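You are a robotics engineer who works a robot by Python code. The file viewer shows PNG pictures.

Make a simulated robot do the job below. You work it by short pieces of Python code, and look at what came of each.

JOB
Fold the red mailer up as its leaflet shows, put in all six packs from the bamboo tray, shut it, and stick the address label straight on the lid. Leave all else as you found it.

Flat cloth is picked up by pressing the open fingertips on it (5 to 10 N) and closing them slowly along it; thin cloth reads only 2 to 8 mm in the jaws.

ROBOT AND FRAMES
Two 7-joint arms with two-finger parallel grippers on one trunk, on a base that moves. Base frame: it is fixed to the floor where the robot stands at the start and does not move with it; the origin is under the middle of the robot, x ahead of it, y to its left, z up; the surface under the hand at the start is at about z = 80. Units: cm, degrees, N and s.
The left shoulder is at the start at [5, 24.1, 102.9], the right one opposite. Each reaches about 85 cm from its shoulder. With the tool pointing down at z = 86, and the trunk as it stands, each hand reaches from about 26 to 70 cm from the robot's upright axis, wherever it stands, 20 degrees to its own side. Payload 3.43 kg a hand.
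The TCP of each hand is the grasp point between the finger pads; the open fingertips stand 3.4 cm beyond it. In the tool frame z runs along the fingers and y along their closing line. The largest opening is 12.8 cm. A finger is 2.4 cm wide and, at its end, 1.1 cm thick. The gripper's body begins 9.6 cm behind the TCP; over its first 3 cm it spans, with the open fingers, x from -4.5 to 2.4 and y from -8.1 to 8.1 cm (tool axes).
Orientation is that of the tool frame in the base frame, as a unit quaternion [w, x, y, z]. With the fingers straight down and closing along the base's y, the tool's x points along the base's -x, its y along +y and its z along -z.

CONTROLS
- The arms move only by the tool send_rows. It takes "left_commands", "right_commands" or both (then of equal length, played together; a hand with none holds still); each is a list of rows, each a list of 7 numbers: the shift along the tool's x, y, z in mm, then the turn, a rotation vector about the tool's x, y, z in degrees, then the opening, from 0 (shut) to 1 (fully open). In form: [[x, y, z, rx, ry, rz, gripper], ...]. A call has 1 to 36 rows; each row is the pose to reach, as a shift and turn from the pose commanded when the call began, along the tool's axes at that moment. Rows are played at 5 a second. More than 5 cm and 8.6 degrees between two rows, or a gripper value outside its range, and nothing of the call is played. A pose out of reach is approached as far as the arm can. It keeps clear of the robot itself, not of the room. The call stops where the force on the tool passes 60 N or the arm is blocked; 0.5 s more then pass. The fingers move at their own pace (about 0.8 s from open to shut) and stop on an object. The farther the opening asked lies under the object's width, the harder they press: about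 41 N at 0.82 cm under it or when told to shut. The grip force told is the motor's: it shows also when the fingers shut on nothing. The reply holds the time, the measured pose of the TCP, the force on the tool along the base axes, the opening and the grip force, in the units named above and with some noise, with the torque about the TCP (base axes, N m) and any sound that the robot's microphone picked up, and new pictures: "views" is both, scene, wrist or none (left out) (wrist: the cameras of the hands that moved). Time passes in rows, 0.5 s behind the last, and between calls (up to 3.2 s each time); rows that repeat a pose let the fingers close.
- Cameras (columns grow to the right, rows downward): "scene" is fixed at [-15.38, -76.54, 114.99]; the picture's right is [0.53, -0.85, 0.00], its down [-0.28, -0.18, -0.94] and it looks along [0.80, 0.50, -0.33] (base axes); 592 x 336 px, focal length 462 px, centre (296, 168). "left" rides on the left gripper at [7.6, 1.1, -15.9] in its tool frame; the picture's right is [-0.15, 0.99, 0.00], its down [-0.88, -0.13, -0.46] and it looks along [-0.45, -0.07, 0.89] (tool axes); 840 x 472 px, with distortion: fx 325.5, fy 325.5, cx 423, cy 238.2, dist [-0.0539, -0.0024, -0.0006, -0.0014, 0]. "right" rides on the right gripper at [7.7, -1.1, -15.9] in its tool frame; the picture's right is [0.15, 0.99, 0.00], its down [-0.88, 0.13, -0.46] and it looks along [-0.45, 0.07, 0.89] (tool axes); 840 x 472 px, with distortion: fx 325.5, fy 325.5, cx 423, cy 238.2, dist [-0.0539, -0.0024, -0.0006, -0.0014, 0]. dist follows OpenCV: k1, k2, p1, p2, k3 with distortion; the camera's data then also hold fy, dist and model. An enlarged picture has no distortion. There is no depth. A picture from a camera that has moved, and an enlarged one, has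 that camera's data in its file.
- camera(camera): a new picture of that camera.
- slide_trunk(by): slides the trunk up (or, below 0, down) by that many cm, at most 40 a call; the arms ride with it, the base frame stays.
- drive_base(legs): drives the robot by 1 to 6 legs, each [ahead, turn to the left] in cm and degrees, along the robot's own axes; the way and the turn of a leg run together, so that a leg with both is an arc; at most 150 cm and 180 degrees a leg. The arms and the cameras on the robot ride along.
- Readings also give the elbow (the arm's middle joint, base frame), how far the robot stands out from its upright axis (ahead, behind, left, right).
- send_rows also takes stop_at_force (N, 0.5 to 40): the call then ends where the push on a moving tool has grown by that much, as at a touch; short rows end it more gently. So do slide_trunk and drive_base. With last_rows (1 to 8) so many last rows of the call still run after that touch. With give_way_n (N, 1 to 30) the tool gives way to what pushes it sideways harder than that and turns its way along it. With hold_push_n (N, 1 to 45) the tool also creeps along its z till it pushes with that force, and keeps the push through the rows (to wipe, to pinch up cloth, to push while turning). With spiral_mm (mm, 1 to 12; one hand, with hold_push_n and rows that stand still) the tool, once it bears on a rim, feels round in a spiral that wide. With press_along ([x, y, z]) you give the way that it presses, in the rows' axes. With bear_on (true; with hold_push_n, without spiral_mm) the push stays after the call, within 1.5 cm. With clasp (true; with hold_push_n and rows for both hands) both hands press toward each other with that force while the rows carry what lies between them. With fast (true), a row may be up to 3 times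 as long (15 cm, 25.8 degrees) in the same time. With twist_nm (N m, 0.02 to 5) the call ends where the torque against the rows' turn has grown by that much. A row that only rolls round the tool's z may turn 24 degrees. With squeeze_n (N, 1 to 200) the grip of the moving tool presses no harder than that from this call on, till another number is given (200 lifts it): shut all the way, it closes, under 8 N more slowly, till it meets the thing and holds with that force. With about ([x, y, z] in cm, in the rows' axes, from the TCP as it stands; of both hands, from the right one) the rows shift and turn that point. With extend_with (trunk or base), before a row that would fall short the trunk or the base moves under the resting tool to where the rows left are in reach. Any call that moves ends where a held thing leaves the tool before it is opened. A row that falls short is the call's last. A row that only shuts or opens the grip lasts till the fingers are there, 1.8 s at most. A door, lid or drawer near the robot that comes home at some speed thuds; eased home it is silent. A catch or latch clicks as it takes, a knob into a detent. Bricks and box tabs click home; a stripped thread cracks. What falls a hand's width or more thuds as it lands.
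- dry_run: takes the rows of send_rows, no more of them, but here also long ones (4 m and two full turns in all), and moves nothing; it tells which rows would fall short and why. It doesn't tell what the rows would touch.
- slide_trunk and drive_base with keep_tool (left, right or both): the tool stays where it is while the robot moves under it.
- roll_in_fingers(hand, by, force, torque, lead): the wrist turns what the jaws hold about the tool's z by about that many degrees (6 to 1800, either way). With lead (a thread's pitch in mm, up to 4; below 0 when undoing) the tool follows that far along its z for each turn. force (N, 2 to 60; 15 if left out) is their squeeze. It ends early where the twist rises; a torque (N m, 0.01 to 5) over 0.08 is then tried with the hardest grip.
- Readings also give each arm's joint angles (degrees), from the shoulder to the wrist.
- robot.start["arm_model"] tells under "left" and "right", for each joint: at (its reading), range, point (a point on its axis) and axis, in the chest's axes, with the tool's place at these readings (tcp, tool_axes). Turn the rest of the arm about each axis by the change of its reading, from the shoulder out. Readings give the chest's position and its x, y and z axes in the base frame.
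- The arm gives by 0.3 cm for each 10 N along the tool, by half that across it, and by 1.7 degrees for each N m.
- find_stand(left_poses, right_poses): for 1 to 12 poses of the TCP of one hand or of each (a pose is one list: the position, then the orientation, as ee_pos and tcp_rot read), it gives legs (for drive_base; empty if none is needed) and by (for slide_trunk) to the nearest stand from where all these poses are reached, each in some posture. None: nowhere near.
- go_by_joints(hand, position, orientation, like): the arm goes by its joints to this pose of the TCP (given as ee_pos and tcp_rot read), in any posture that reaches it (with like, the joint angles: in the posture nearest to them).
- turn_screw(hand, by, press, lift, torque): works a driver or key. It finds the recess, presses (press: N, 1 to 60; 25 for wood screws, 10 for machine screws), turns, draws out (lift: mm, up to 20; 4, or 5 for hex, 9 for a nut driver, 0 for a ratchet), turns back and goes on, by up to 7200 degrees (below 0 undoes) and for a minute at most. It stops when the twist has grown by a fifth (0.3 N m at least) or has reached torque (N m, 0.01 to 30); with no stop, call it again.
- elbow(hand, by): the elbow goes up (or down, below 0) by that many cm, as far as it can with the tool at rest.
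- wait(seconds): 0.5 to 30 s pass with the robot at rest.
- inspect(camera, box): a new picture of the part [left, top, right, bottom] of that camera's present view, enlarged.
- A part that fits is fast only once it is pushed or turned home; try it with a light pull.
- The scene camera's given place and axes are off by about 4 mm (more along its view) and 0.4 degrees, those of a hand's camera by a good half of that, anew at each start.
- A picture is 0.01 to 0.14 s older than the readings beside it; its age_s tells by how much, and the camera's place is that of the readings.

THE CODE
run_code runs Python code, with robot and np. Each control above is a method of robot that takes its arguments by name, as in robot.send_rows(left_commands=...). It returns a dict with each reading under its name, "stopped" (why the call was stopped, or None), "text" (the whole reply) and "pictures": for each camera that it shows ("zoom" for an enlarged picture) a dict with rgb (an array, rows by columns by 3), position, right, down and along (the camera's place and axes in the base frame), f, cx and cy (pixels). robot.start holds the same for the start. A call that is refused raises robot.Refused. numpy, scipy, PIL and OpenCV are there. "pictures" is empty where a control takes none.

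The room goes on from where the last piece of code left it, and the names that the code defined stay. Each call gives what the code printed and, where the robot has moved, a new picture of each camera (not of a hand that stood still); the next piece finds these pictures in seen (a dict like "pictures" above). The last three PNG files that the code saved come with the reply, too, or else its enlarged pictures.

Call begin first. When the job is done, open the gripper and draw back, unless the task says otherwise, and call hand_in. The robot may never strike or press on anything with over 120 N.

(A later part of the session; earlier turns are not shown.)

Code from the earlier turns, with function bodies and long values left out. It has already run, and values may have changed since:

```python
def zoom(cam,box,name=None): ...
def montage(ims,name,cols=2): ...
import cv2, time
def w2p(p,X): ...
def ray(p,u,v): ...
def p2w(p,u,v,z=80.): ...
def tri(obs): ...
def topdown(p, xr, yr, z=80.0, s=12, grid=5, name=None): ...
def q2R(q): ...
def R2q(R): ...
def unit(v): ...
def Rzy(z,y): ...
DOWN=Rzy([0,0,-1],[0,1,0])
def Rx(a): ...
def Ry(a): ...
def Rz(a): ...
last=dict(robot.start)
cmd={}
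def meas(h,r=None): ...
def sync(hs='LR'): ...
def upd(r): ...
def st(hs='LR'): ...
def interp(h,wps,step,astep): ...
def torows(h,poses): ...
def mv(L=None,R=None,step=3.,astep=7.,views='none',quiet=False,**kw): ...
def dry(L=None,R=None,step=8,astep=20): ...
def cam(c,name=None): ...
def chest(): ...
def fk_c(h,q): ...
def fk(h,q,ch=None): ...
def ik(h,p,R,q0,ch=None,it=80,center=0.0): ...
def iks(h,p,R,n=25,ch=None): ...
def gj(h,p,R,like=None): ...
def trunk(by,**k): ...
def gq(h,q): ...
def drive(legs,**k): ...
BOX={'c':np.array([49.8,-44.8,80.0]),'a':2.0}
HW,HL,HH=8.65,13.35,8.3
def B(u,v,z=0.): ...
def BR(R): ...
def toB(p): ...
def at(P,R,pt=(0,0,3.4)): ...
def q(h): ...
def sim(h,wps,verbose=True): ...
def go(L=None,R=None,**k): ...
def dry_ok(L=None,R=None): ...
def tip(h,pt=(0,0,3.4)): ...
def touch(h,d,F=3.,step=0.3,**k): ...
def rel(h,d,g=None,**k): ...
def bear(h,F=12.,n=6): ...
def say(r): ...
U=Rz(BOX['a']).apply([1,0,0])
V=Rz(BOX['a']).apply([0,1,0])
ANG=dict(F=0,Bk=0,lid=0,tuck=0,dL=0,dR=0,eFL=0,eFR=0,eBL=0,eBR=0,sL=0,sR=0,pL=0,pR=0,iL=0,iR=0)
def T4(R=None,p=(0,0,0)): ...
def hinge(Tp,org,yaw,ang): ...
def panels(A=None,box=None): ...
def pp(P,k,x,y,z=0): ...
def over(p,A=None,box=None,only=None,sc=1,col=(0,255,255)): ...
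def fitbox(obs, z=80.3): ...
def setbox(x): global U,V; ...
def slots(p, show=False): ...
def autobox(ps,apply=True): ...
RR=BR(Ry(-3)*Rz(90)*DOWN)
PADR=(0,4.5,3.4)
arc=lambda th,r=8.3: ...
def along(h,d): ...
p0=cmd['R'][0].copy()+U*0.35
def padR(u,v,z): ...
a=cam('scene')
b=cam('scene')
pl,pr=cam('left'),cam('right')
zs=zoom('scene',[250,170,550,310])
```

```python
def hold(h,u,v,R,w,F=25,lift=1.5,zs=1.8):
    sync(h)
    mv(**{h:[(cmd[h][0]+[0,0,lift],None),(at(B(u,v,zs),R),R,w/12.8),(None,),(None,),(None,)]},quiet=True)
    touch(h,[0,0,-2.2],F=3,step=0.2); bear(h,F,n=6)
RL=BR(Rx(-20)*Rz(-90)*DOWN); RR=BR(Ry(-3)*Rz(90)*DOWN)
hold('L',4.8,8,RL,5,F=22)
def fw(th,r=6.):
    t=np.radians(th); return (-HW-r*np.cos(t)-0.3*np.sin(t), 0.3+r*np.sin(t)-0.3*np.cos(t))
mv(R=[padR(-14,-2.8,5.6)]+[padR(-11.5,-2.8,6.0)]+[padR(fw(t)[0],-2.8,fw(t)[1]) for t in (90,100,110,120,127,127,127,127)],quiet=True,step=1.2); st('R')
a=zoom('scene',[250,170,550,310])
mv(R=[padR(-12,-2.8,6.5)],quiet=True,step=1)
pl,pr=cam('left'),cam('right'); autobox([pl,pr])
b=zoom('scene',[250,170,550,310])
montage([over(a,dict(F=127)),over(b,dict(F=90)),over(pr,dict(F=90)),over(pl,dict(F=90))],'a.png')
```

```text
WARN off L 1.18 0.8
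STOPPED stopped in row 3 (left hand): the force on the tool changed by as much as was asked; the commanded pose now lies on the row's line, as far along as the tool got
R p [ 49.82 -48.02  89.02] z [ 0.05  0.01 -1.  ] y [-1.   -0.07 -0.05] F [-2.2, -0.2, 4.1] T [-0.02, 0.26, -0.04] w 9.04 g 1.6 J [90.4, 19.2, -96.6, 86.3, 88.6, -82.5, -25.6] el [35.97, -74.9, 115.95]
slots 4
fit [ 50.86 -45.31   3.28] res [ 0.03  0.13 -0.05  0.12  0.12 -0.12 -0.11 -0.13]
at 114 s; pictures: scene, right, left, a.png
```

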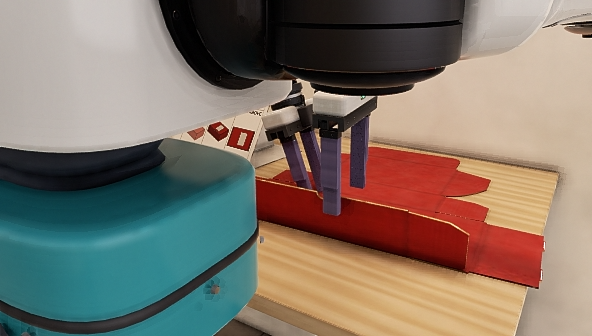

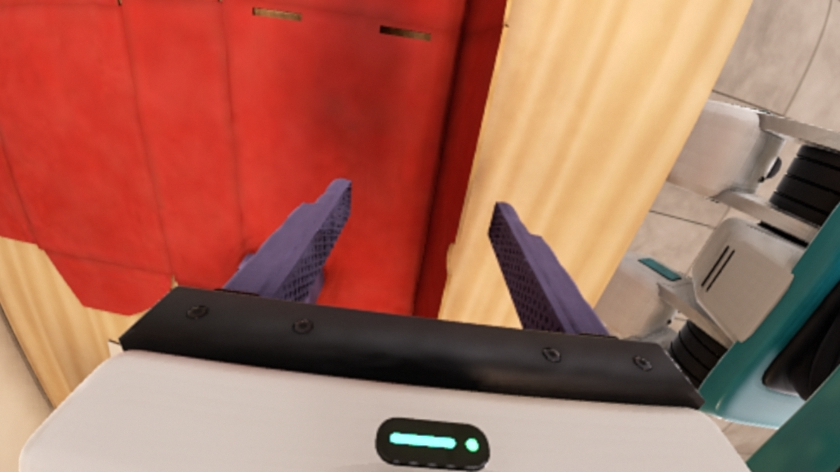

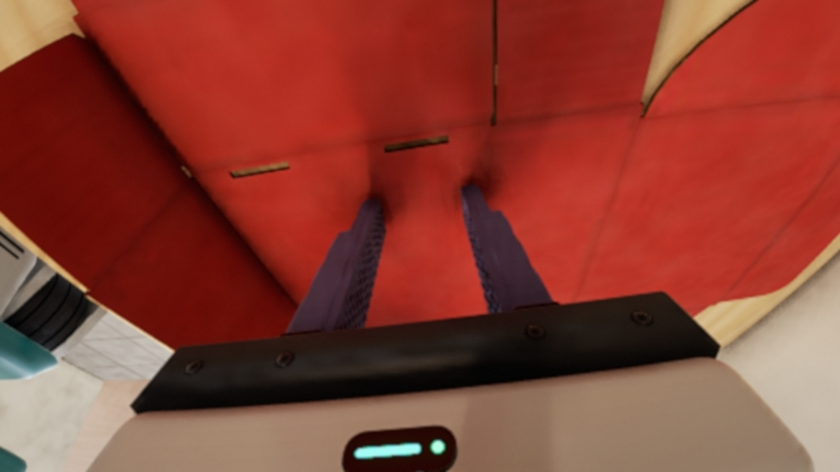

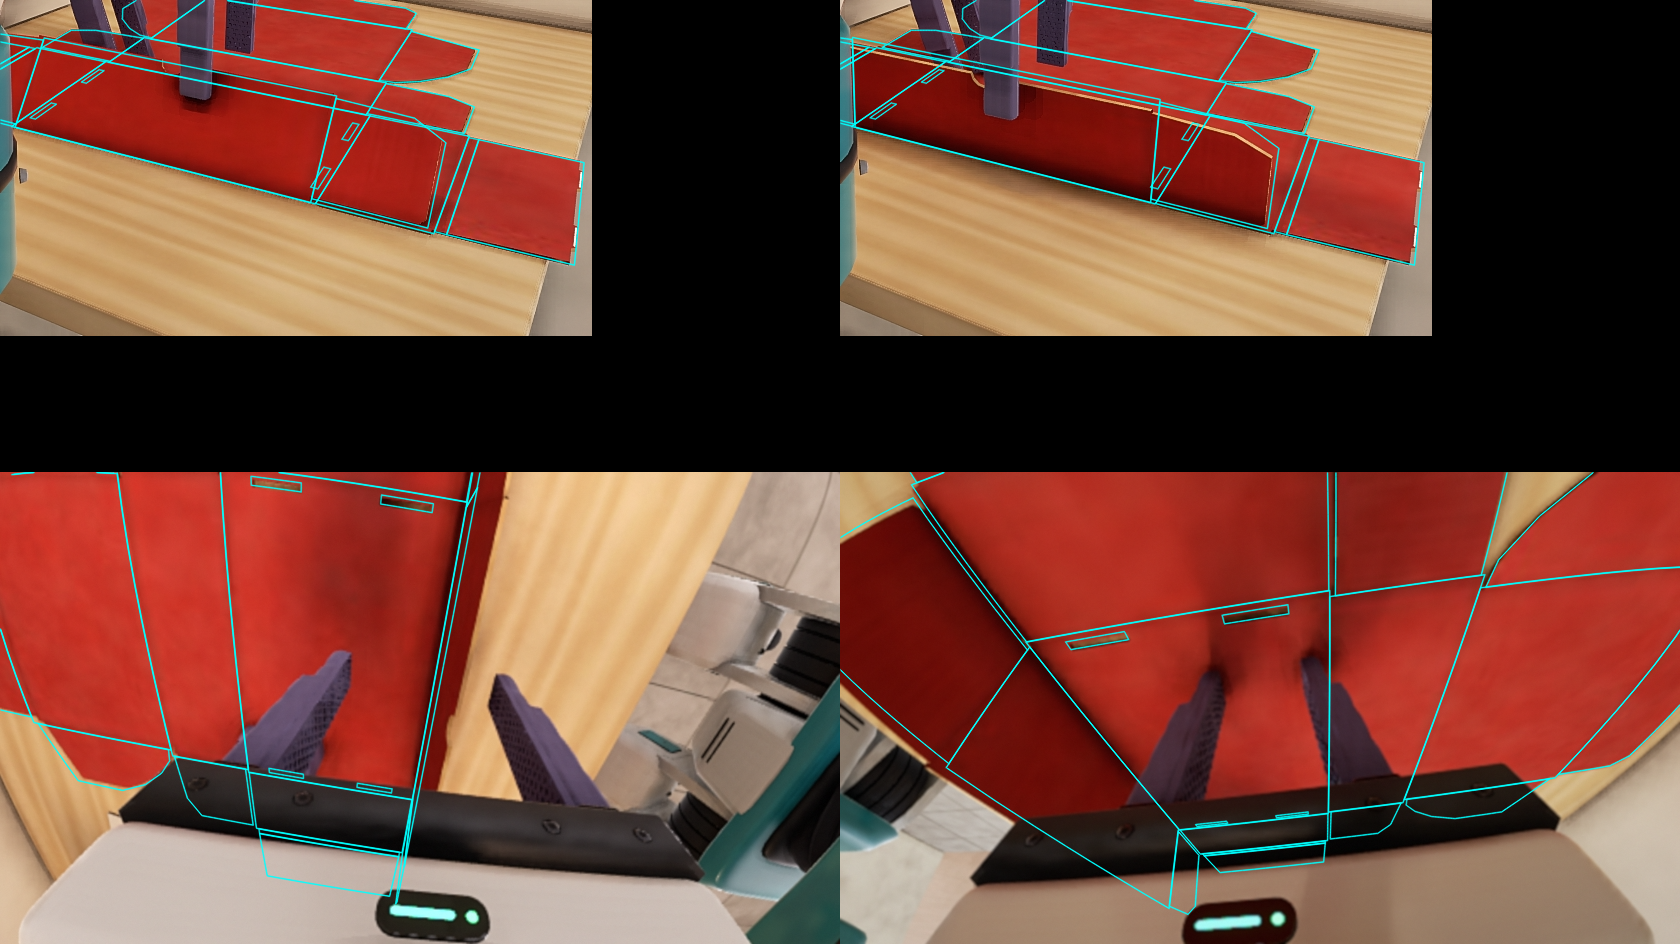

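```python
def fitang(p,u,v,key,panel,a,b,lo=0,hi=180,A=None):
    o,d=ray(p,u,v); best=[]
    for th in np.arange(lo,hi,0.5):
        P=panels({**(A or {}),key:th}); x=pp(P,panel,*a); y=pp(P,panel,*b); n=np.cross(d,y-x)
        best.append((abs((x-o)@unit(n)),th))
    b=np.array(best); m=[(b[i,1],round(b[i,0],2)) for i in range(1,len(b)-1) if b[i,0]<=b[i-1,0] and b[i,0]<=b[i+1,0]]
    return m
print(fitang(pr,475,130,'F','F',(8.3,-13),(8.3,13)))
mv(R=[padR(fw(t)[0],-2.8,fw(t)[1]) for t in (90,100,110,120,127,134,139,139,139,139)],quiet=True,step=1.2); st('R')
mv(R=[padR(fw(t)[0],-2.8,fw(t)[1]+0.3) for t in (125,110,90)]+[padR(-11,-2.8,6.5)],quiet=True,step=1.5)
pl,pr=cam('left'),cam('right'); autobox([pl,pr])
b=zoom('scene',[250,170,550,310])
montage([over(pr,dict(F=90)),over(b,dict(F=90))],'a.png')
```

```text
[(np.float64(83.0), np.float64(0.03))]
R p [ 51.05 -48.08  88.29] z [ 0.04  0.   -1.  ] y [-1.   -0.06 -0.04] F [-4.3, -0.1, 4.2] T [-0.04, 0.33, -0.02] w 9.05 g 1.3 J [90.6, 18.2, -97.7, 83.1, 89.4, -81.5, -27.8] el [36.15, -74.8, 115.78]
slots 4
fit [ 50.89 -45.29   3.52] res [ 0.03  0.18 -0.04  0.12  0.06 -0.14 -0.06 -0.16]
at 119 s; pictures: scene, right, a.png
```

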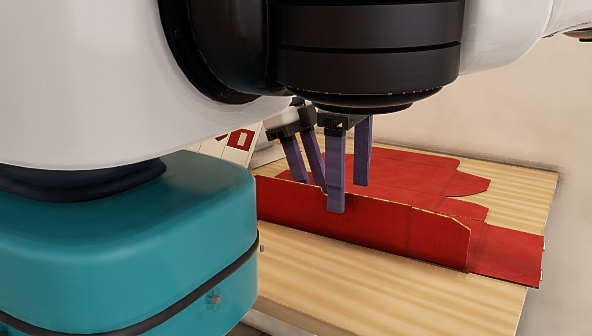

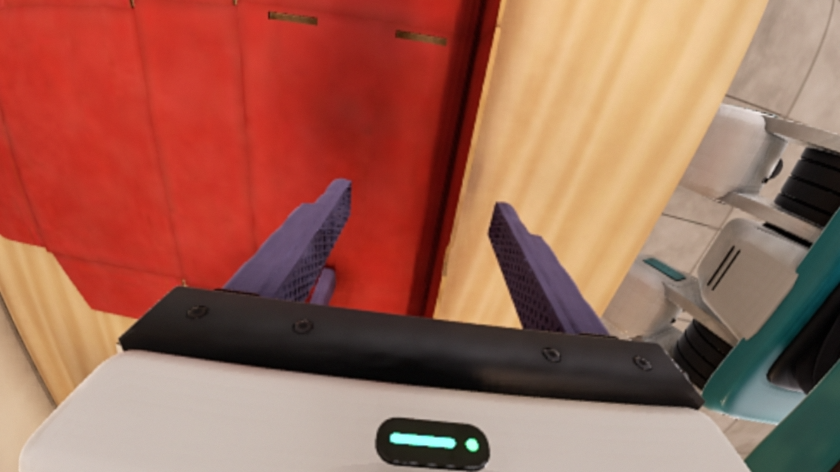

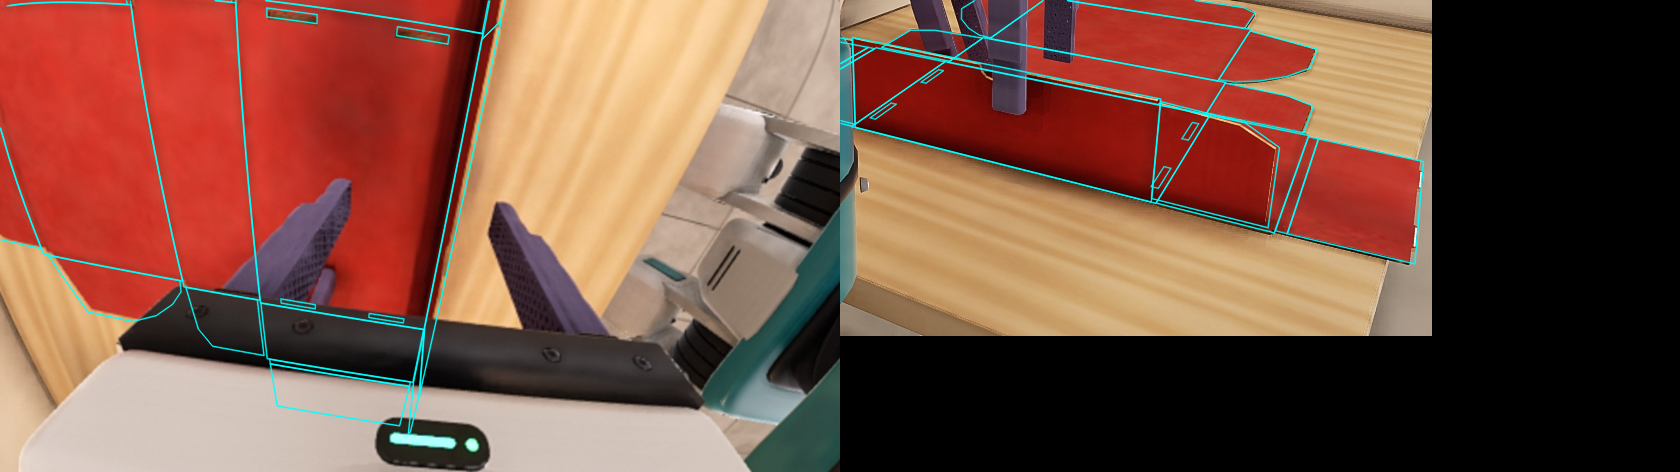

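```python
ANG['F']=91
sync()
go(R=[(cmd['R'][0]+[0,0,6],None),([42,-78,102],Rz(45)*DOWN,0)])
RL=BR(DOWN)
go(L=[(cmd['L'][0]+[0,0,3],None),(at(B(1.5,1,4),RL),RL,1.0)])
touch('L',[0,0,-4.5],F=3,step=0.4)
st('L'); print(last['chest position'])
p0,R0,_=cmd['L']; c0=BOX['c'].copy(); a0=BOX['a']; c1=np.array([41,-53.5,80.]); a1=-15
wp=[(p0,R0)]*4
for s in np.linspace(0,1,21)[1:]:
    Q=Rz((a1-a0)*s); wp.append((c0+(c1-c0)*s+Q.apply(p0-c0),Q*R0))
wp+=[wp[-1]]*2
go(L=wp,hold_push_n=10); st('L')
rel('L',[0,0,10])
setbox([c1[0],c1[1],a1]); pl=cam('left'); autobox([pl]); montage([over(pl),over(cam('scene'))],'a.png')
```

```text
WARN off L 1.25 0.8
STOPPED stopped in row 8 (left hand): the force on the tool changed by as much as was asked; the commanded pose now lies on the row's line, as far along as the tool got
L p [ 52.39 -44.33  83.86] z [-0.01  0.01 -1.  ] y [-0.06  1.    0.01] F [0.3, -0.1, 0.6] T [-0.05, 0.0, 0.01] w 12.78 g 0.0 J [85.7, 0.7, -99.3, 61.0, 91.0, -80.4, 63.2] el [36.21, -19.92, 112.87]
[0.59, -43.0, 115.38]
L p [ 42.94 -52.86  83.62] z [ 0.  0. -1.] y [0.26 0.97 0.  ] F [2.1, 1.6, 11.0] T [-0.23, 0.0, 0.13] w 12.77 g 0.1 J [84.5, -7.1, -98.6, 72.5, 87.1, -80.8, 64.6] el [35.46, -24.1, 112.29]
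slots 1
at 134 s; pictures: scene, right, left, a.png
```

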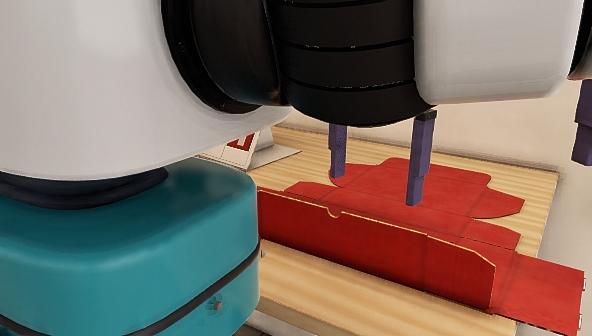

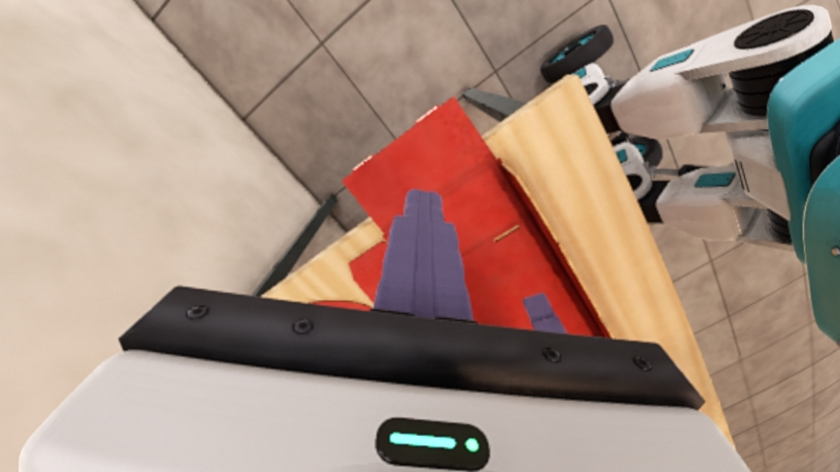

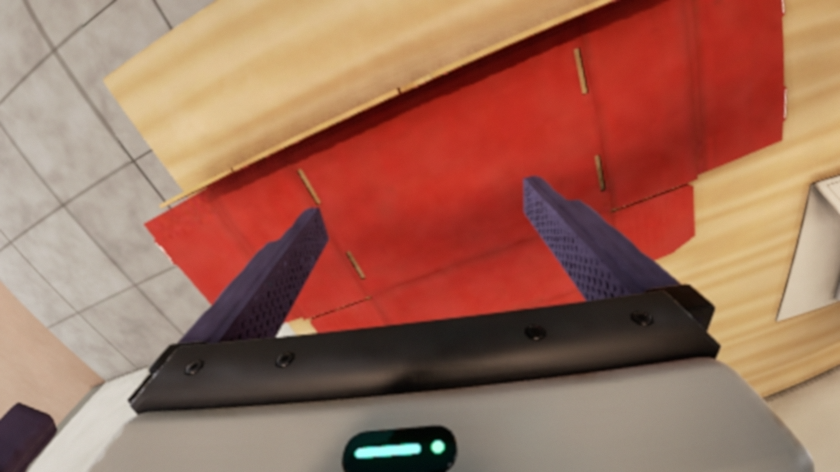

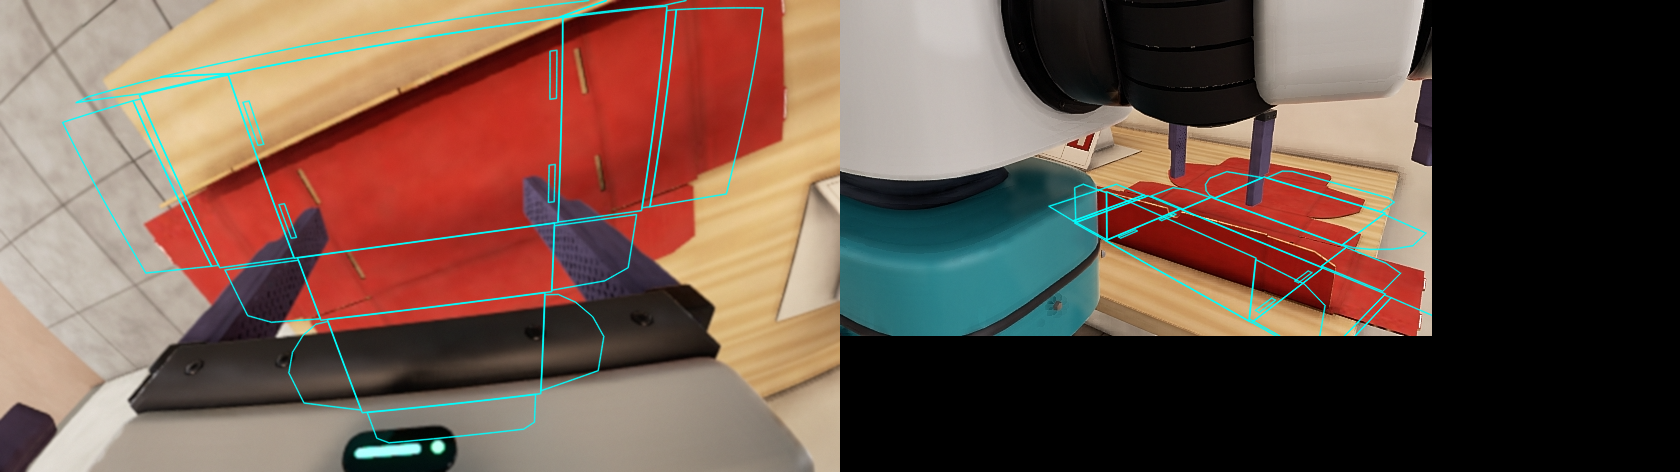

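```python
setbox(fitbox([(pl,580,71,(-4.6,12.62)),(pl,600,172,(4.6,12.62)),(pl,309,186,(-4.6,-12.62)),(pl,356,264,(4.6,-12.62))])); autobox([pl])
print(fitang(pl,400,90,'F','F',(8.3,-13),(8.3,13)))
RL=BR(Rz(-90)*DOWN)
go(L=[(at(B(-8.7,4,12),RL),RL,0.35)])
go(L=[(at(B(-8.7,4,3.5),RL),RL,0.35)],step=2)
st('L'); 
```

```text
fit [ 44.68 -50.57  -0.74] res [-0.09  0.11  0.07  0.04 -0.05 -0.04  0.07 -0.11]
slots 4
fit [ 44.77 -50.58  -0.76] res [ 0.05  0.03  0.04 -0.04 -0.05  0.05 -0.04 -0.03]
[(np.float64(89.0), np.float64(0.03))]
L p [ 35.92 -46.45  86.69] z [-0.01  0.01 -1.  ] y [ 1.   -0.02 -0.01] F [0.3, 0.5, 0.4] T [0.01, -0.03, 0.0] w 4.51 g 0.0 J [88.0, 6.4, -96.4, 100.7, 87.3, -84.5, 2.5] el [36.19, -17.12, 113.47]
at 138 s; pictures: scene, left
```

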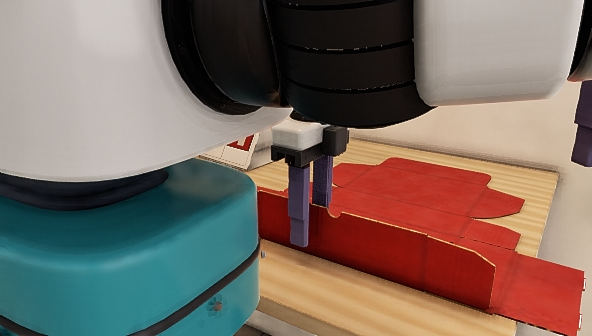

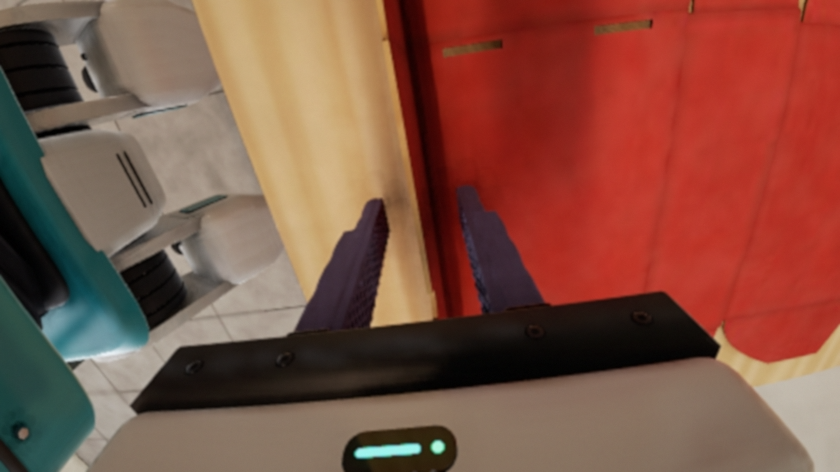

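```python
def grip(h,g,n=4,**k):
    p,R,_=cmd[h]; k.setdefault('quiet',True); return mv(**{h:[(p,R,g)]*n},**k)
def carry(h,c1,a1,n=12,**k):
    p0,R0,_=cmd[h]; c0=BOX['c'].copy(); a0=BOX['a']; c1=np.array([c1[0],c1[1],80.]); wp=[]
    for s in np.linspace(0,1,n+1)[1:]:
        Q=Rz((a1-a0)*s); wp.append((c0+(c1-c0)*s+Q.apply(p0-c0),Q*R0))
    r=go(**{h:wp},**k); setbox([c1[0],c1[1],a1]); return r
grip('L',0,n=6,squeeze_n=20); st('L')
carry('L',(41,-54),-15); st('L')
grip('L',0.35); rel('L',[0,0,9])
pl=cam('left'); autobox([pl]); montage([over(pl),over(cam('scene'))],'a.png')
```

```text
L p [ 35.97 -46.41  86.71] z [-0.01  0.01 -1.  ] y [ 1.   -0.02 -0.01] F [-1.1, 0.0, -0.1] T [-0.01, 0.04, -0.01] w 0.25 g 21.2 J [88.0, 6.5, -96.4, 100.7, 87.2, -84.5, 2.6] el [36.06, -16.79, 113.72]
L p [ 33.49 -47.95  86.62] z [-0.    0.02 -1.  ] y [ 0.97 -0.26 -0.01] F [-0.3, 0.0, 0.2] T [0.1, -0.01, 0.07] w 0.25 g 21.2 J [87.8, 3.3, -96.3, 102.5, 86.8, -84.9, -6.4] el [36.14, -18.5, 113.32]
slots 3
fit [ 40.63 -53.96 -14.93] res [ 0.04  0.02 -0.   -0.07 -0.04  0.05]
at 146 s; pictures: scene, left, a.png
```

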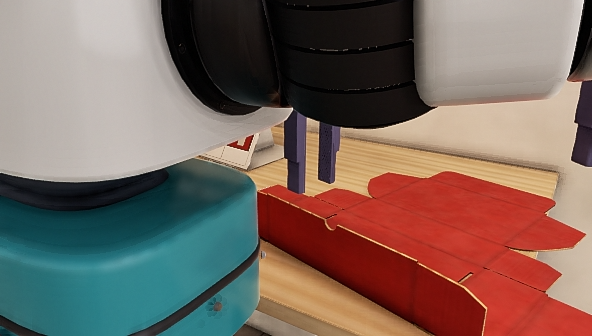

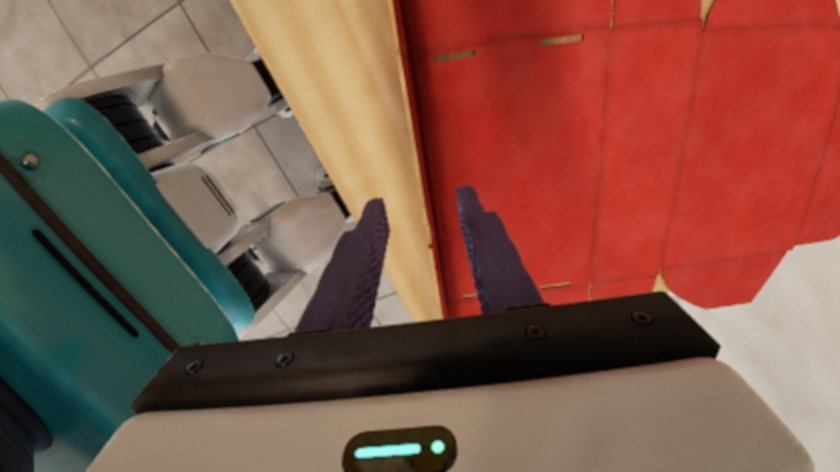

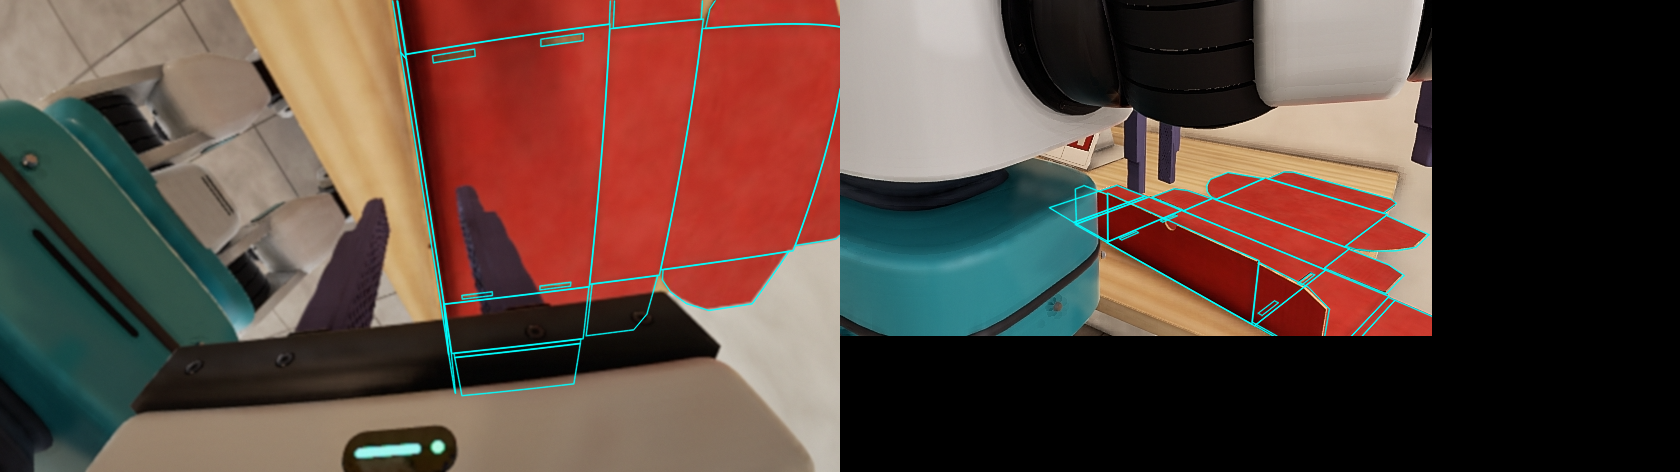

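```python
def boxpts(x,y,z,d=0.6):
    g=[np.linspace(a,b,max(2,int(np.ceil((b-a)/d))+1)) for a,b in (x,y,z)]
    X,Y,Z=np.meshgrid(*g,indexing='ij'); m=np.zeros(X.shape,bool); m[[0,-1]]=1; m[:,[0,-1]]=1; m[:,:,[0,-1]]=1
    return np.stack([X[m],Y[m],Z[m]],1)
def cylpts(r,z0,z1,d=1.0):
    a=np.linspace(0,2*np.pi,24,endpoint=False); return np.array([[r*np.cos(t),r*np.sin(t),z] for t in a for z in np.arange(z0,z1+.01,d)])
GB={'body':np.vstack([boxpts((-4.5,2.4),(-8.1,8.1),(-12.6,-9.6)),boxpts((-2.8,2.8),(-8,8),(-16.5,-12.6),1)]),
    'wrist':np.vstack([cylpts(4,-20,-16),cylpts(5.5,-29,-20),boxpts((5.5,11),(-3,3),(-20,-14.5),1)])}
def gpts(w):
    f=np.vstack([boxpts((-1.2,1.2),(w/2,w/2+1.1),(-0.6,3.4),0.4),boxpts((-1.35,1.35),(w/2,w/2+2.0),(-9.6,-0.6),0.5)])
    return {'f+':f,'f-':f*[1,-1,1],**GB}
def polydist(T,poly,X):
    L=(X-T[:3,3])@T[:3,:3]; P=np.array(poly,float); Q=np.roll(P,-1,0); e=Q-P
    d=L[:,None,:2]-P[None]; t=np.clip((d*e).sum(-1)/(e*e).sum(-1),0,1); dist=np.linalg.norm(d-t[...,None]*e,axis=-1).min(1)
    cr=e[None,:,0]*d[...,1]-e[None,:,1]*d[...,0]; ins=(cr>=0).all(1)|(cr<=0).all(1)
    dist[ins]=0; dz=np.maximum(np.abs(L[:,2]+0.15)-0.15,0); return np.hypot(dist,dz)
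def obst(X):
    out={}
    d=np.maximum(np.maximum([24.5,-74.5,70]-X,X-[97,65,80]),0); out['table']=np.linalg.norm(d,axis=1).min()
    L=Rz(6.5).apply(X-[59.7,-16,80]); 
    d=np.maximum(np.maximum(np.c_[L[:,2]*0.4,0*L[:,0],0*L[:,0]]-L,L-[20,43,28]),0); out['leaflet']=np.linalg.norm(d,axis=1).min()
    return out
def clear(p,R,w,A=None,thr=1.0):
    res=[]
    P=panels(A)
    for n,pts in gpts(w).items():
        X=R.apply(pts)+p
        for k,(T,poly) in P.items():
            if k.startswith('slot'): continue
            d=polydist(T,poly,X).min()
            if d<thr: res.append(f'{n}/{k}:{d:.1f}')
        for k,d in obst(X).items():
            if d<thr: res.append(f'{n}/{k}:{d:.1f}')
    return ' '.join(res)
from scipy.spatial import cKDTree
def handgap(pL,RL,wL,pR,RR,wR):
    a=np.vstack(list(gpts(wL).values())); b=np.vstack(list(gpts(wR).values()))
    return round(float(cKDTree(RL.apply(a)+pL).query(RR.apply(b)+pR)[0].min()),1)
ANG['F']=89
Z=np.array([0,0,1.])
def lidpose(th,r,v,phi,eps,off=1.6):
    t=np.radians(th); rad=U*np.cos(t)+Z*np.sin(t); nrm=-U*np.sin(t)+Z*np.cos(t)
    d=unit(V*np.cos(np.radians(phi))+rad*np.sin(np.radians(phi))+nrm*eps)
    R=Rzy(d,np.cross(d,Z))
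    P=B(HW,v,0.3)+rad*r-nrm*off
    return at(P,R),R
keys=[(-9,17.5,-24,25,-0.2),(-9,17.5,-17.2,25,-0.2),(0,17.5,-17.2,25,-0.2),(8,17.5,-16.5,22,-0.15),(16,16.5,-14,17,-0.05),(25,15,-12,12,0.03),(35,13.5,-11.5,6,0.05),(45,12.5,-11,0,0.05),(60,11.5,-10.5,-7,0.05),(75,11,-10,-14,0.05),(88,10.5,-10,-20,0.05)]
ch=(np.array(last['chest position'])+[0,0,-7],chest()[1]); qq=q('R')
for k in keys:
    p,R=lidpose(*k); qq,e,m=ik('R',p,R,qq,ch,center=0.2); print(k,p,np.round(qq),round(e,2),round(m),'|',clear(p,R,0,dict(Bk=max(0,k[0]))))
print(R.as_matrix())
RL=BR(Ry(-12)*Rx(-15)*Rz(-90)*DOWN); pL=at(B(-1,5,0.7),RL); print(clear(pL,RL,6,dict(Bk=88,lid=15),thr=2))
```

```text
(-9, 17.5, -24, 25, -0.2) [ 57.24 -86.35  76.86] [ 29.  41.   8.  42. 106. -84.  84.] 0.0 31 | 
(-9, 17.5, -17.2, 25, -0.2) [ 58.99 -79.78  76.86] [ 24.  33.  11.  57. 100. -77.  93.] 0.0 38 | 
(0, 17.5, -17.2, 25, -0.2) [ 59.33 -79.87  79.37] [ 22.  32.  15.  60. 100. -77.  95.] 0.0 38 | f+/dR:0.0 f-/dR:0.0
(8, 17.5, -16.5, 22, -0.15) [ 59.62 -79.32  81.48] [ 25.  31.  17.  57. 103. -80.  92.] 0.0 35 | f+/dR:0.0 f-/dR:0.0
(16, 16.5, -14, 17, -0.05) [ 59.33 -76.79  83.2 ] [ 29.  28.  16.  52. 107. -86.  88.] 0.0 29 | f+/dR:0.0 f-/dR:0.0
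(25, 15, -12, 12, 0.03) [ 58.25 -74.52  84.8 ] [ 32.  28.  13.  48. 112. -92.  87.] 0.0 23 | f+/lid:0.2 f+/dR:0.2 f-/lid:0.0 f-/dR:0.0
(35, 13.5, -11.5, 6, 0.05) [ 56.54 -73.6   86.39] [ 33.  31.   7.  48. 117. -96.  89.] 0.0 19 | f+/lid:0.3 f+/dR:0.4 f-/lid:0.0 f-/dR:0.0
(45, 12.5, -11, 0, 0.05) [ 55.03 -72.7   87.89] [ 34.  35.   1.  53. 120. -97.  92.] 0.0 18 | f+/lid:0.5 f+/dR:0.5 f-/lid:0.0 f-/dR:0.0
(60, 11.5, -10.5, -7, 0.05) [ 52.65 -71.52  89.73] [ 31.  40.  -4.  64. 123. -95.  98.] 0.0 20 | f+/lid:0.7 f+/dR:0.8 f-/lid:0.0 f-/dR:0.0
(75, 11, -10, -14, 0.05) [ 50.17 -70.26  91.26] [ 27.  47.  -6.  78. 123. -89. 106.] 0.0 26 | f+/lid:1.0 f-/lid:0.0 f-/dR:0.0
(88, 10.5, -10, -20, 0.05) [ 47.69 -69.49  91.89] [ 21.  54.  -4.  92. 121. -82. 113.] 0.0 33 | f-/lid:0.1 f-/dR:0.0
[[ 0.07  0.98  0.18]
 [ 0.33 -0.19  0.92]
 [ 0.94  0.   -0.34]]
f+/base:0.7 f+/table:1.0 f-/base:0.0 f-/F:1.0 f-/table:0.0
at 146 s; pictures: none, as the robot has not moved
```

```python
RL=BR(Ry(-12)*DOWN); pL=at(B(-0.5,3,0.7),RL); print(clear(pL,RL,12.8,dict(Bk=88,lid=20),thr=3))
go(L=[(cmd['L'][0]+[0,0,10],None)],R=[(cmd['R'][0]+[0,-6,5],None)])
trunk(-7); print(last['chest position'])
go(L=[(pL+[0,0,12],RL,1.0),(pL+[0,0,1.2],RL,1.0)])
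touch('L',[0,0,-2.2],F=3,step=0.2); bear('L',22)
p,R=lidpose(*keys[0]); p1=p+[-3,-5,16]
sim('R',[(p1,R,0),(p,R,0)]); dry(R=[(p1,R,0),(p,R,0)]); st()
```

```text
f+/base:0.2 f+/sL:2.9 f+/table:0.5 f-/base:0.2 f-/table:0.5 wrist/tuck:2.8
[0.48, -43.06, 107.88]
STOPPED stopped in row 9 (left hand): the force on the tool changed by as much as was asked; the commanded pose now lies on the row's line, as far along as the tool got
sim R [ 29.  41.   7.  42. 107. -83.  85.] minmargin 0 err 4.21 elbow [ 18.89 -87.45  88.35] wrist [  43.2  -104.31   82.97]
dry 12 right hand would fall short: row 5, 6 (row 5: joint 5, 6 at its end (1 is at the shoulder); short by 0.5 cm and 3.0 degrees; another posture of the arm reaches the last pose; with extend_with the robot looks for a place from which the rows are in reach)
L p [ 40.29 -50.82  83.84] z [ 0.2  -0.05 -0.98] y [0.26 0.97 0.  ] F [-1.9, 3.7, 21.1] T [0.21, 0.14, -0.03] w 12.79 g 0.3 J [99.9, 0.4, -100.7, 97.1, 86.6, -76.4, 81.6] el [35.78, -20.18, 112.52]
R p [ 42.1  -84.22 100.  ] z [-0.01 -0.   -1.  ] y [-0.7   0.71  0.  ] F [-0.3, -0.2, 0.3] T [-0.02, -0.01, 0.0] w 0.0 g 31.3 J [114.1, 71.6, -90.6, 97.3, 100.9, -111.5, -16.4] el [16.57, -95.73, 112.49]
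at 157 s; pictures: scene, right, left
```

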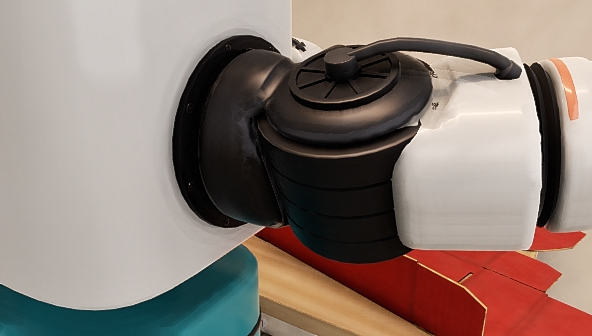

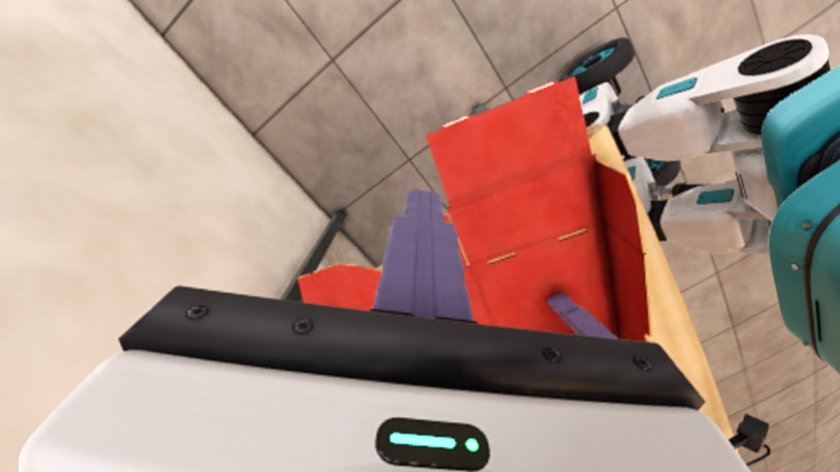

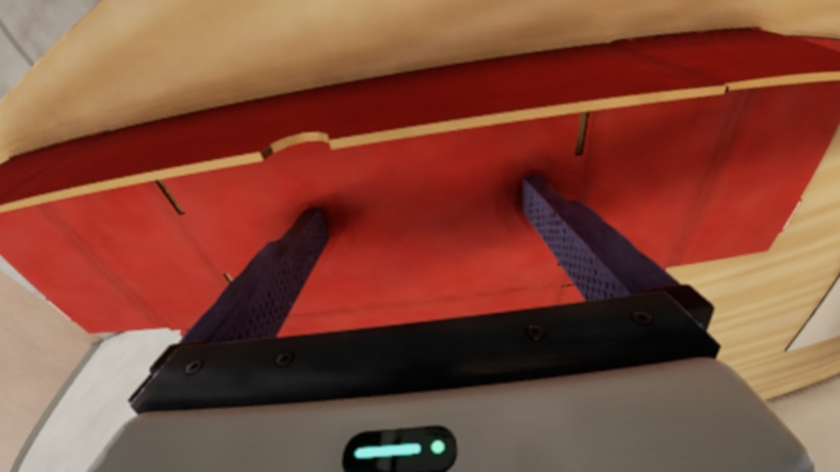

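```python
qq,e,m=ik('R',p1,R,[50,50,-20,60,110,-85,85],center=0.2); print(qq,e,m,fk('R',qq)[2][3])
gj('R',p1,R,qq); st('R')
go(R=[(p,R,0)]); st()
```

```text
[ 27.59  55.05  11.62  58.14 113.63 -88.24 105.07] 1.2108193364812635e-06 26.75529171216172 [ 15.95 -92.5   93.17]
R p [ 54.09 -91.31  92.92] z [ 0.6   0.76 -0.26] y [ 0.79 -0.62  0.  ] F [-0.1, 0.0, -0.3] T [0.01, 0.0, 0.02] w 0.0 g 31.0 J [27.4, 54.7, 12.7, 58.6, 112.9, -88.6, 105.4] el [15.86, -92.2, 92.78]
L p [ 40.29 -50.83  83.84] z [ 0.2  -0.05 -0.98] y [0.26 0.97 0.  ] F [-2.7, 3.3, 22.4] T [0.21, 0.14, 0.0] w 12.79 g 0.0 J [99.9, 0.4, -100.6, 97.1, 86.6, -76.4, 81.6] el [35.78, -20.18, 112.52]
R p [ 57.26 -86.44  76.9 ] z [ 0.59  0.76 -0.26] y [ 0.79 -0.61  0.  ] F [-0.5, -0.4, 0.6] T [-0.01, 0.03, -0.01] w 0.0 g 30.4 J [29.0, 41.2, 7.2, 41.7, 106.4, -83.6, 84.4] el [19.14, -87.56, 88.24]
at 163 s; pictures: scene, right
```

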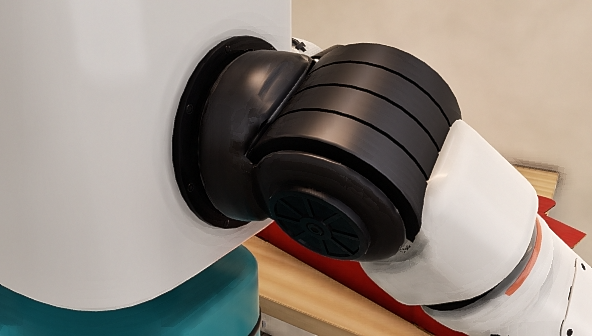

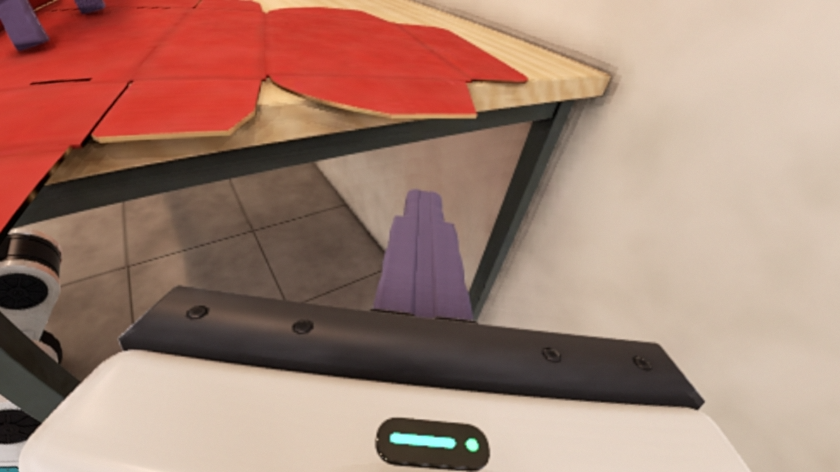

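```python
go(R=[lidpose(*k) for k in keys[1:4]],step=1.5); st('R'); a=cam('right')
go(R=[lidpose(*k) for k in keys[4:7]],step=1.5); st(); b=cam('right')
montage([a['rgb'],over(b,dict(Bk=35))],'a.png')
```

```text
R p [ 59.56 -79.28  81.44] z [ 0.61  0.79 -0.1 ] y [ 0.79 -0.61 -0.  ] F [-0.8, -0.5, -1.6] T [-0.01, -0.03, 0.0] w 0.0 g 30.9 J [24.1, 34.2, 10.9, 57.4, 109.5, -77.1, 92.2] el [18.22, -84.59, 85.43]
L p [ 40.34 -50.81  83.84] z [ 0.2  -0.05 -0.98] y [0.26 0.97 0.  ] F [-1.8, 4.2, 23.1] T [0.2, 0.12, 0.09] w 12.79 g 0.0 J [99.9, 0.4, -100.6, 97.1, 86.6, -76.5, 81.8] el [35.78, -20.18, 112.52]
R p [ 56.56 -73.71  86.56] z [0.31 0.94 0.1 ] y [ 0.95 -0.31 -0.  ] F [2.9, -2.2, 0.3] T [0.0, 0.04, -0.03] w 0.0 g 31.1 J [33.2, 30.9, 7.8, 48.5, 116.3, -96.3, 89.5] el [22.31, -82.84, 86.76]
at 167 s; pictures: scene, right, a.png
```

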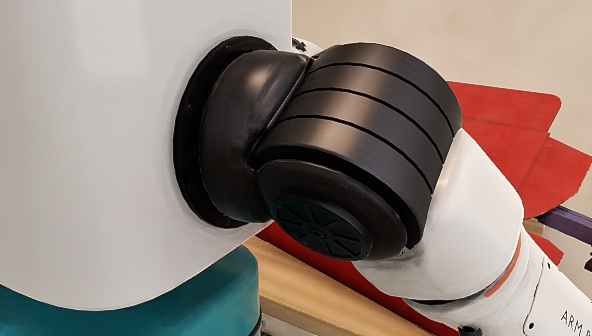

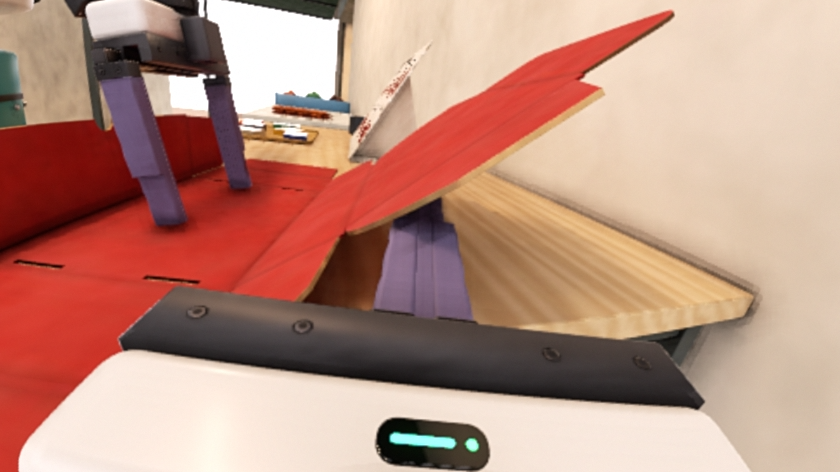

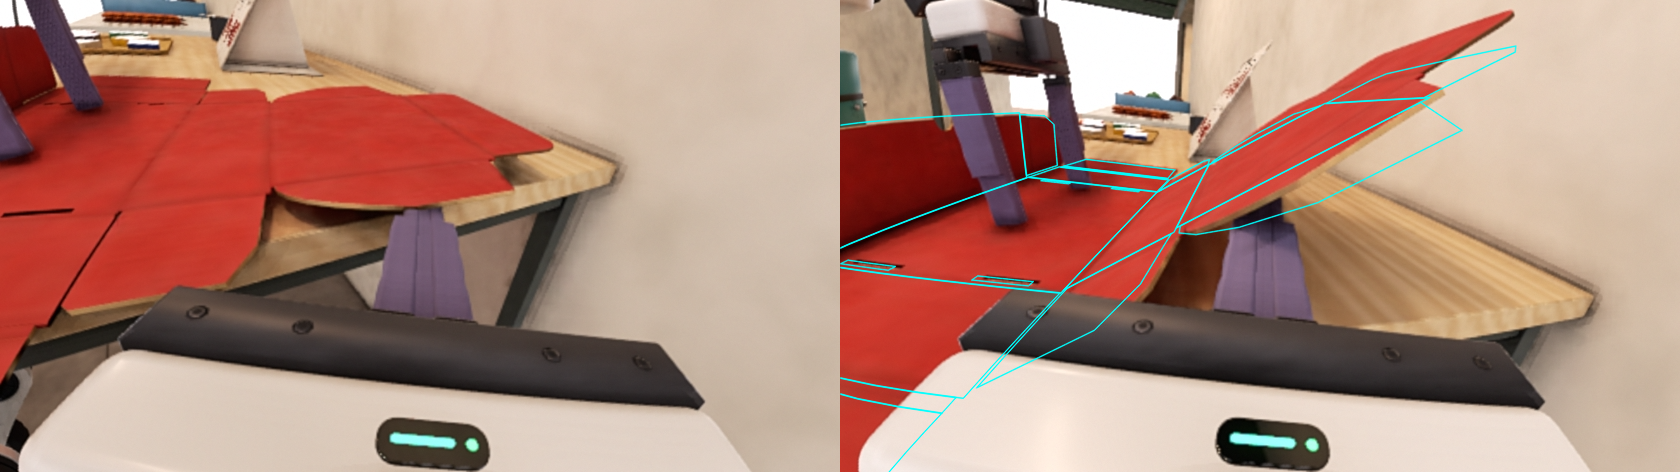

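```python
go(R=[lidpose(*k) for k in keys[7:10]]+[lidpose(82,10,-9.5,-17,0.06)],step=1.5); st(); b=cam('right')
montage([b['rgb'],over(b,dict(Bk=82))],'a.png')
RL=BR(Rx(-35)*Rz(-90)*DOWN); pL=at(B(-2.8,19.3,1.0),RL)
for A in (dict(Bk=90),dict(Bk=115,lid=10),dict(Bk=140,lid=10)): print(clear(pL,RL,4.5,A,thr=2.5))
```

```text
L p [ 40.34 -50.81  83.84] z [ 0.2  -0.05 -0.98] y [0.26 0.97 0.  ] F [-0.7, 4.1, 22.5] T [0.12, 0.14, 0.1] w 12.79 g 0.1 J [99.7, 0.4, -100.8, 97.1, 86.4, -76.3, 81.9] el [35.64, -20.14, 112.77]
R p [ 48.77 -69.5   90.98] z [ 0.14  0.95 -0.28] y [ 0.99 -0.15 -0.  ] F [1.8, -1.8, 0.8] T [0.01, 0.04, 0.04] w 0.0 g 30.3 J [24.3, 41.6, 3.9, 84.3, 112.5, -94.0, 112.3] el [17.59, -87.59, 87.64]
f+/sL:0.0 f+/pL:1.1 f+/iL:1.8 f+/table:0.3 f-/eFL:1.7 f-/sL:0.0 f-/pL:1.1 f-/iL:1.8 f-/table:0.3
f+/sL:0.0 f+/pL:1.1 f+/iL:1.8 f+/table:0.3 f-/eFL:1.7 f-/sL:0.0 f-/pL:1.1 f-/iL:1.8 f-/table:0.3
f+/eBL:1.8 f+/sL:0.0 f+/pL:1.1 f+/iL:1.8 f+/table:0.3 f-/eFL:1.7 f-/sL:0.0 f-/pL:1.1 f-/iL:1.8 f-/table:0.3
at 169 s; pictures: scene, right, a.png
```

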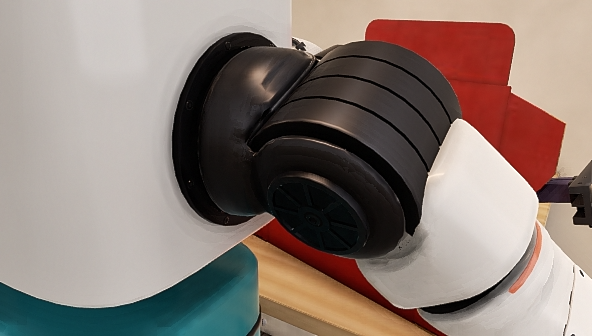

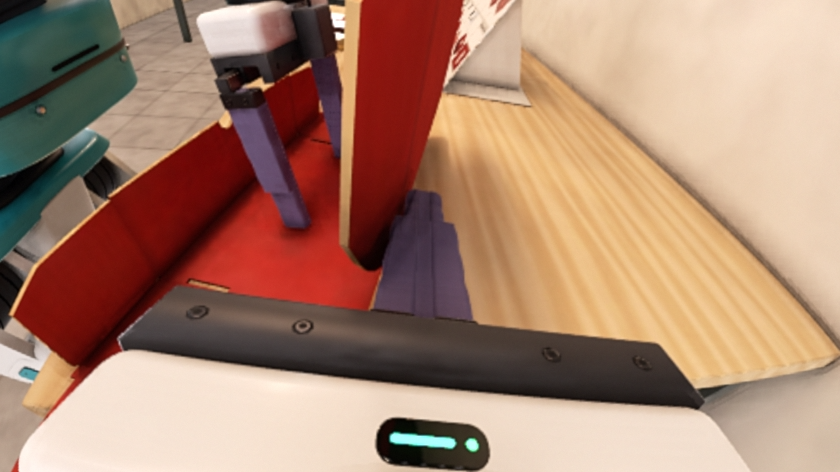

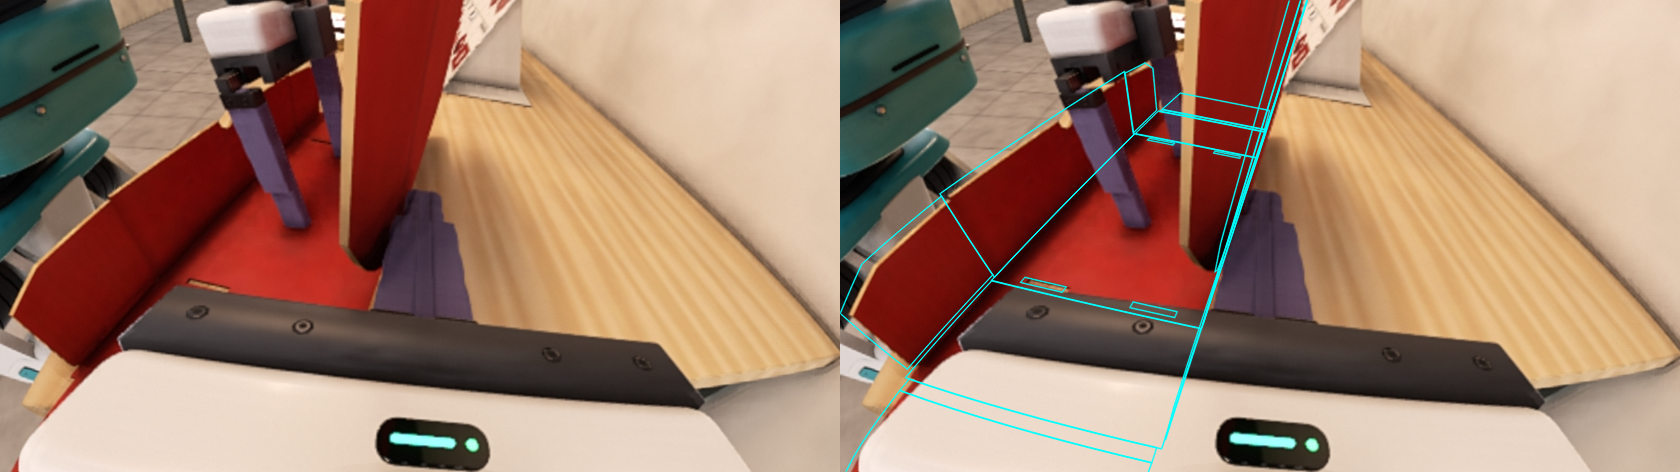

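```python
go(R=[lidpose(*k) for k in keys[9:5:-1]],step=2); b=cam('right')
sync('L')
go(L=[(cmd['L'][0]+[0,0,4],None),(cmd['L'][0]+V*10+[0,0,12],None,4.5/12.8),(pL+V*3+[0,0,10],RL),(pL+[0,0,1],RL)])
touch('L',[0,0,-2],F=3,step=0.2); bear('L',28); st()
pl,pr=cam('left'),cam('right'); autobox([pl,pr])
montage([over(pl,dict(Bk=40)),over(pr,dict(Bk=40))],'a.png')
```

```text
STOPPED stopped in row 2 (left hand): the force on the tool changed by as much as was asked; the commanded pose now lies on the row's line, as far along as the tool got
L p [ 43.51 -32.6   83.76] z [-0.15 -0.56 -0.81] y [ 0.97 -0.26  0.  ] F [-2.9, 6.8, 27.3] T [-0.06, 0.23, -0.04] w 4.46 g 0.0 J [77.0, 46.9, -81.5, 99.7, 111.1, -70.4, -59.1] el [26.53, 2.76, 102.53]
R p [ 56.49 -73.75  86.24] z [0.31 0.94 0.11] y [ 0.95 -0.31 -0.  ] F [-1.0, -0.9, -0.7] T [0.01, 0.0, -0.03] w 0.0 g 31.1 J [33.8, 31.7, 5.6, 47.1, 118.1, -96.1, 88.2] el [22.33, -83.35, 86.97]
slots 1
at 179 s; pictures: scene, right, left, a.png
```

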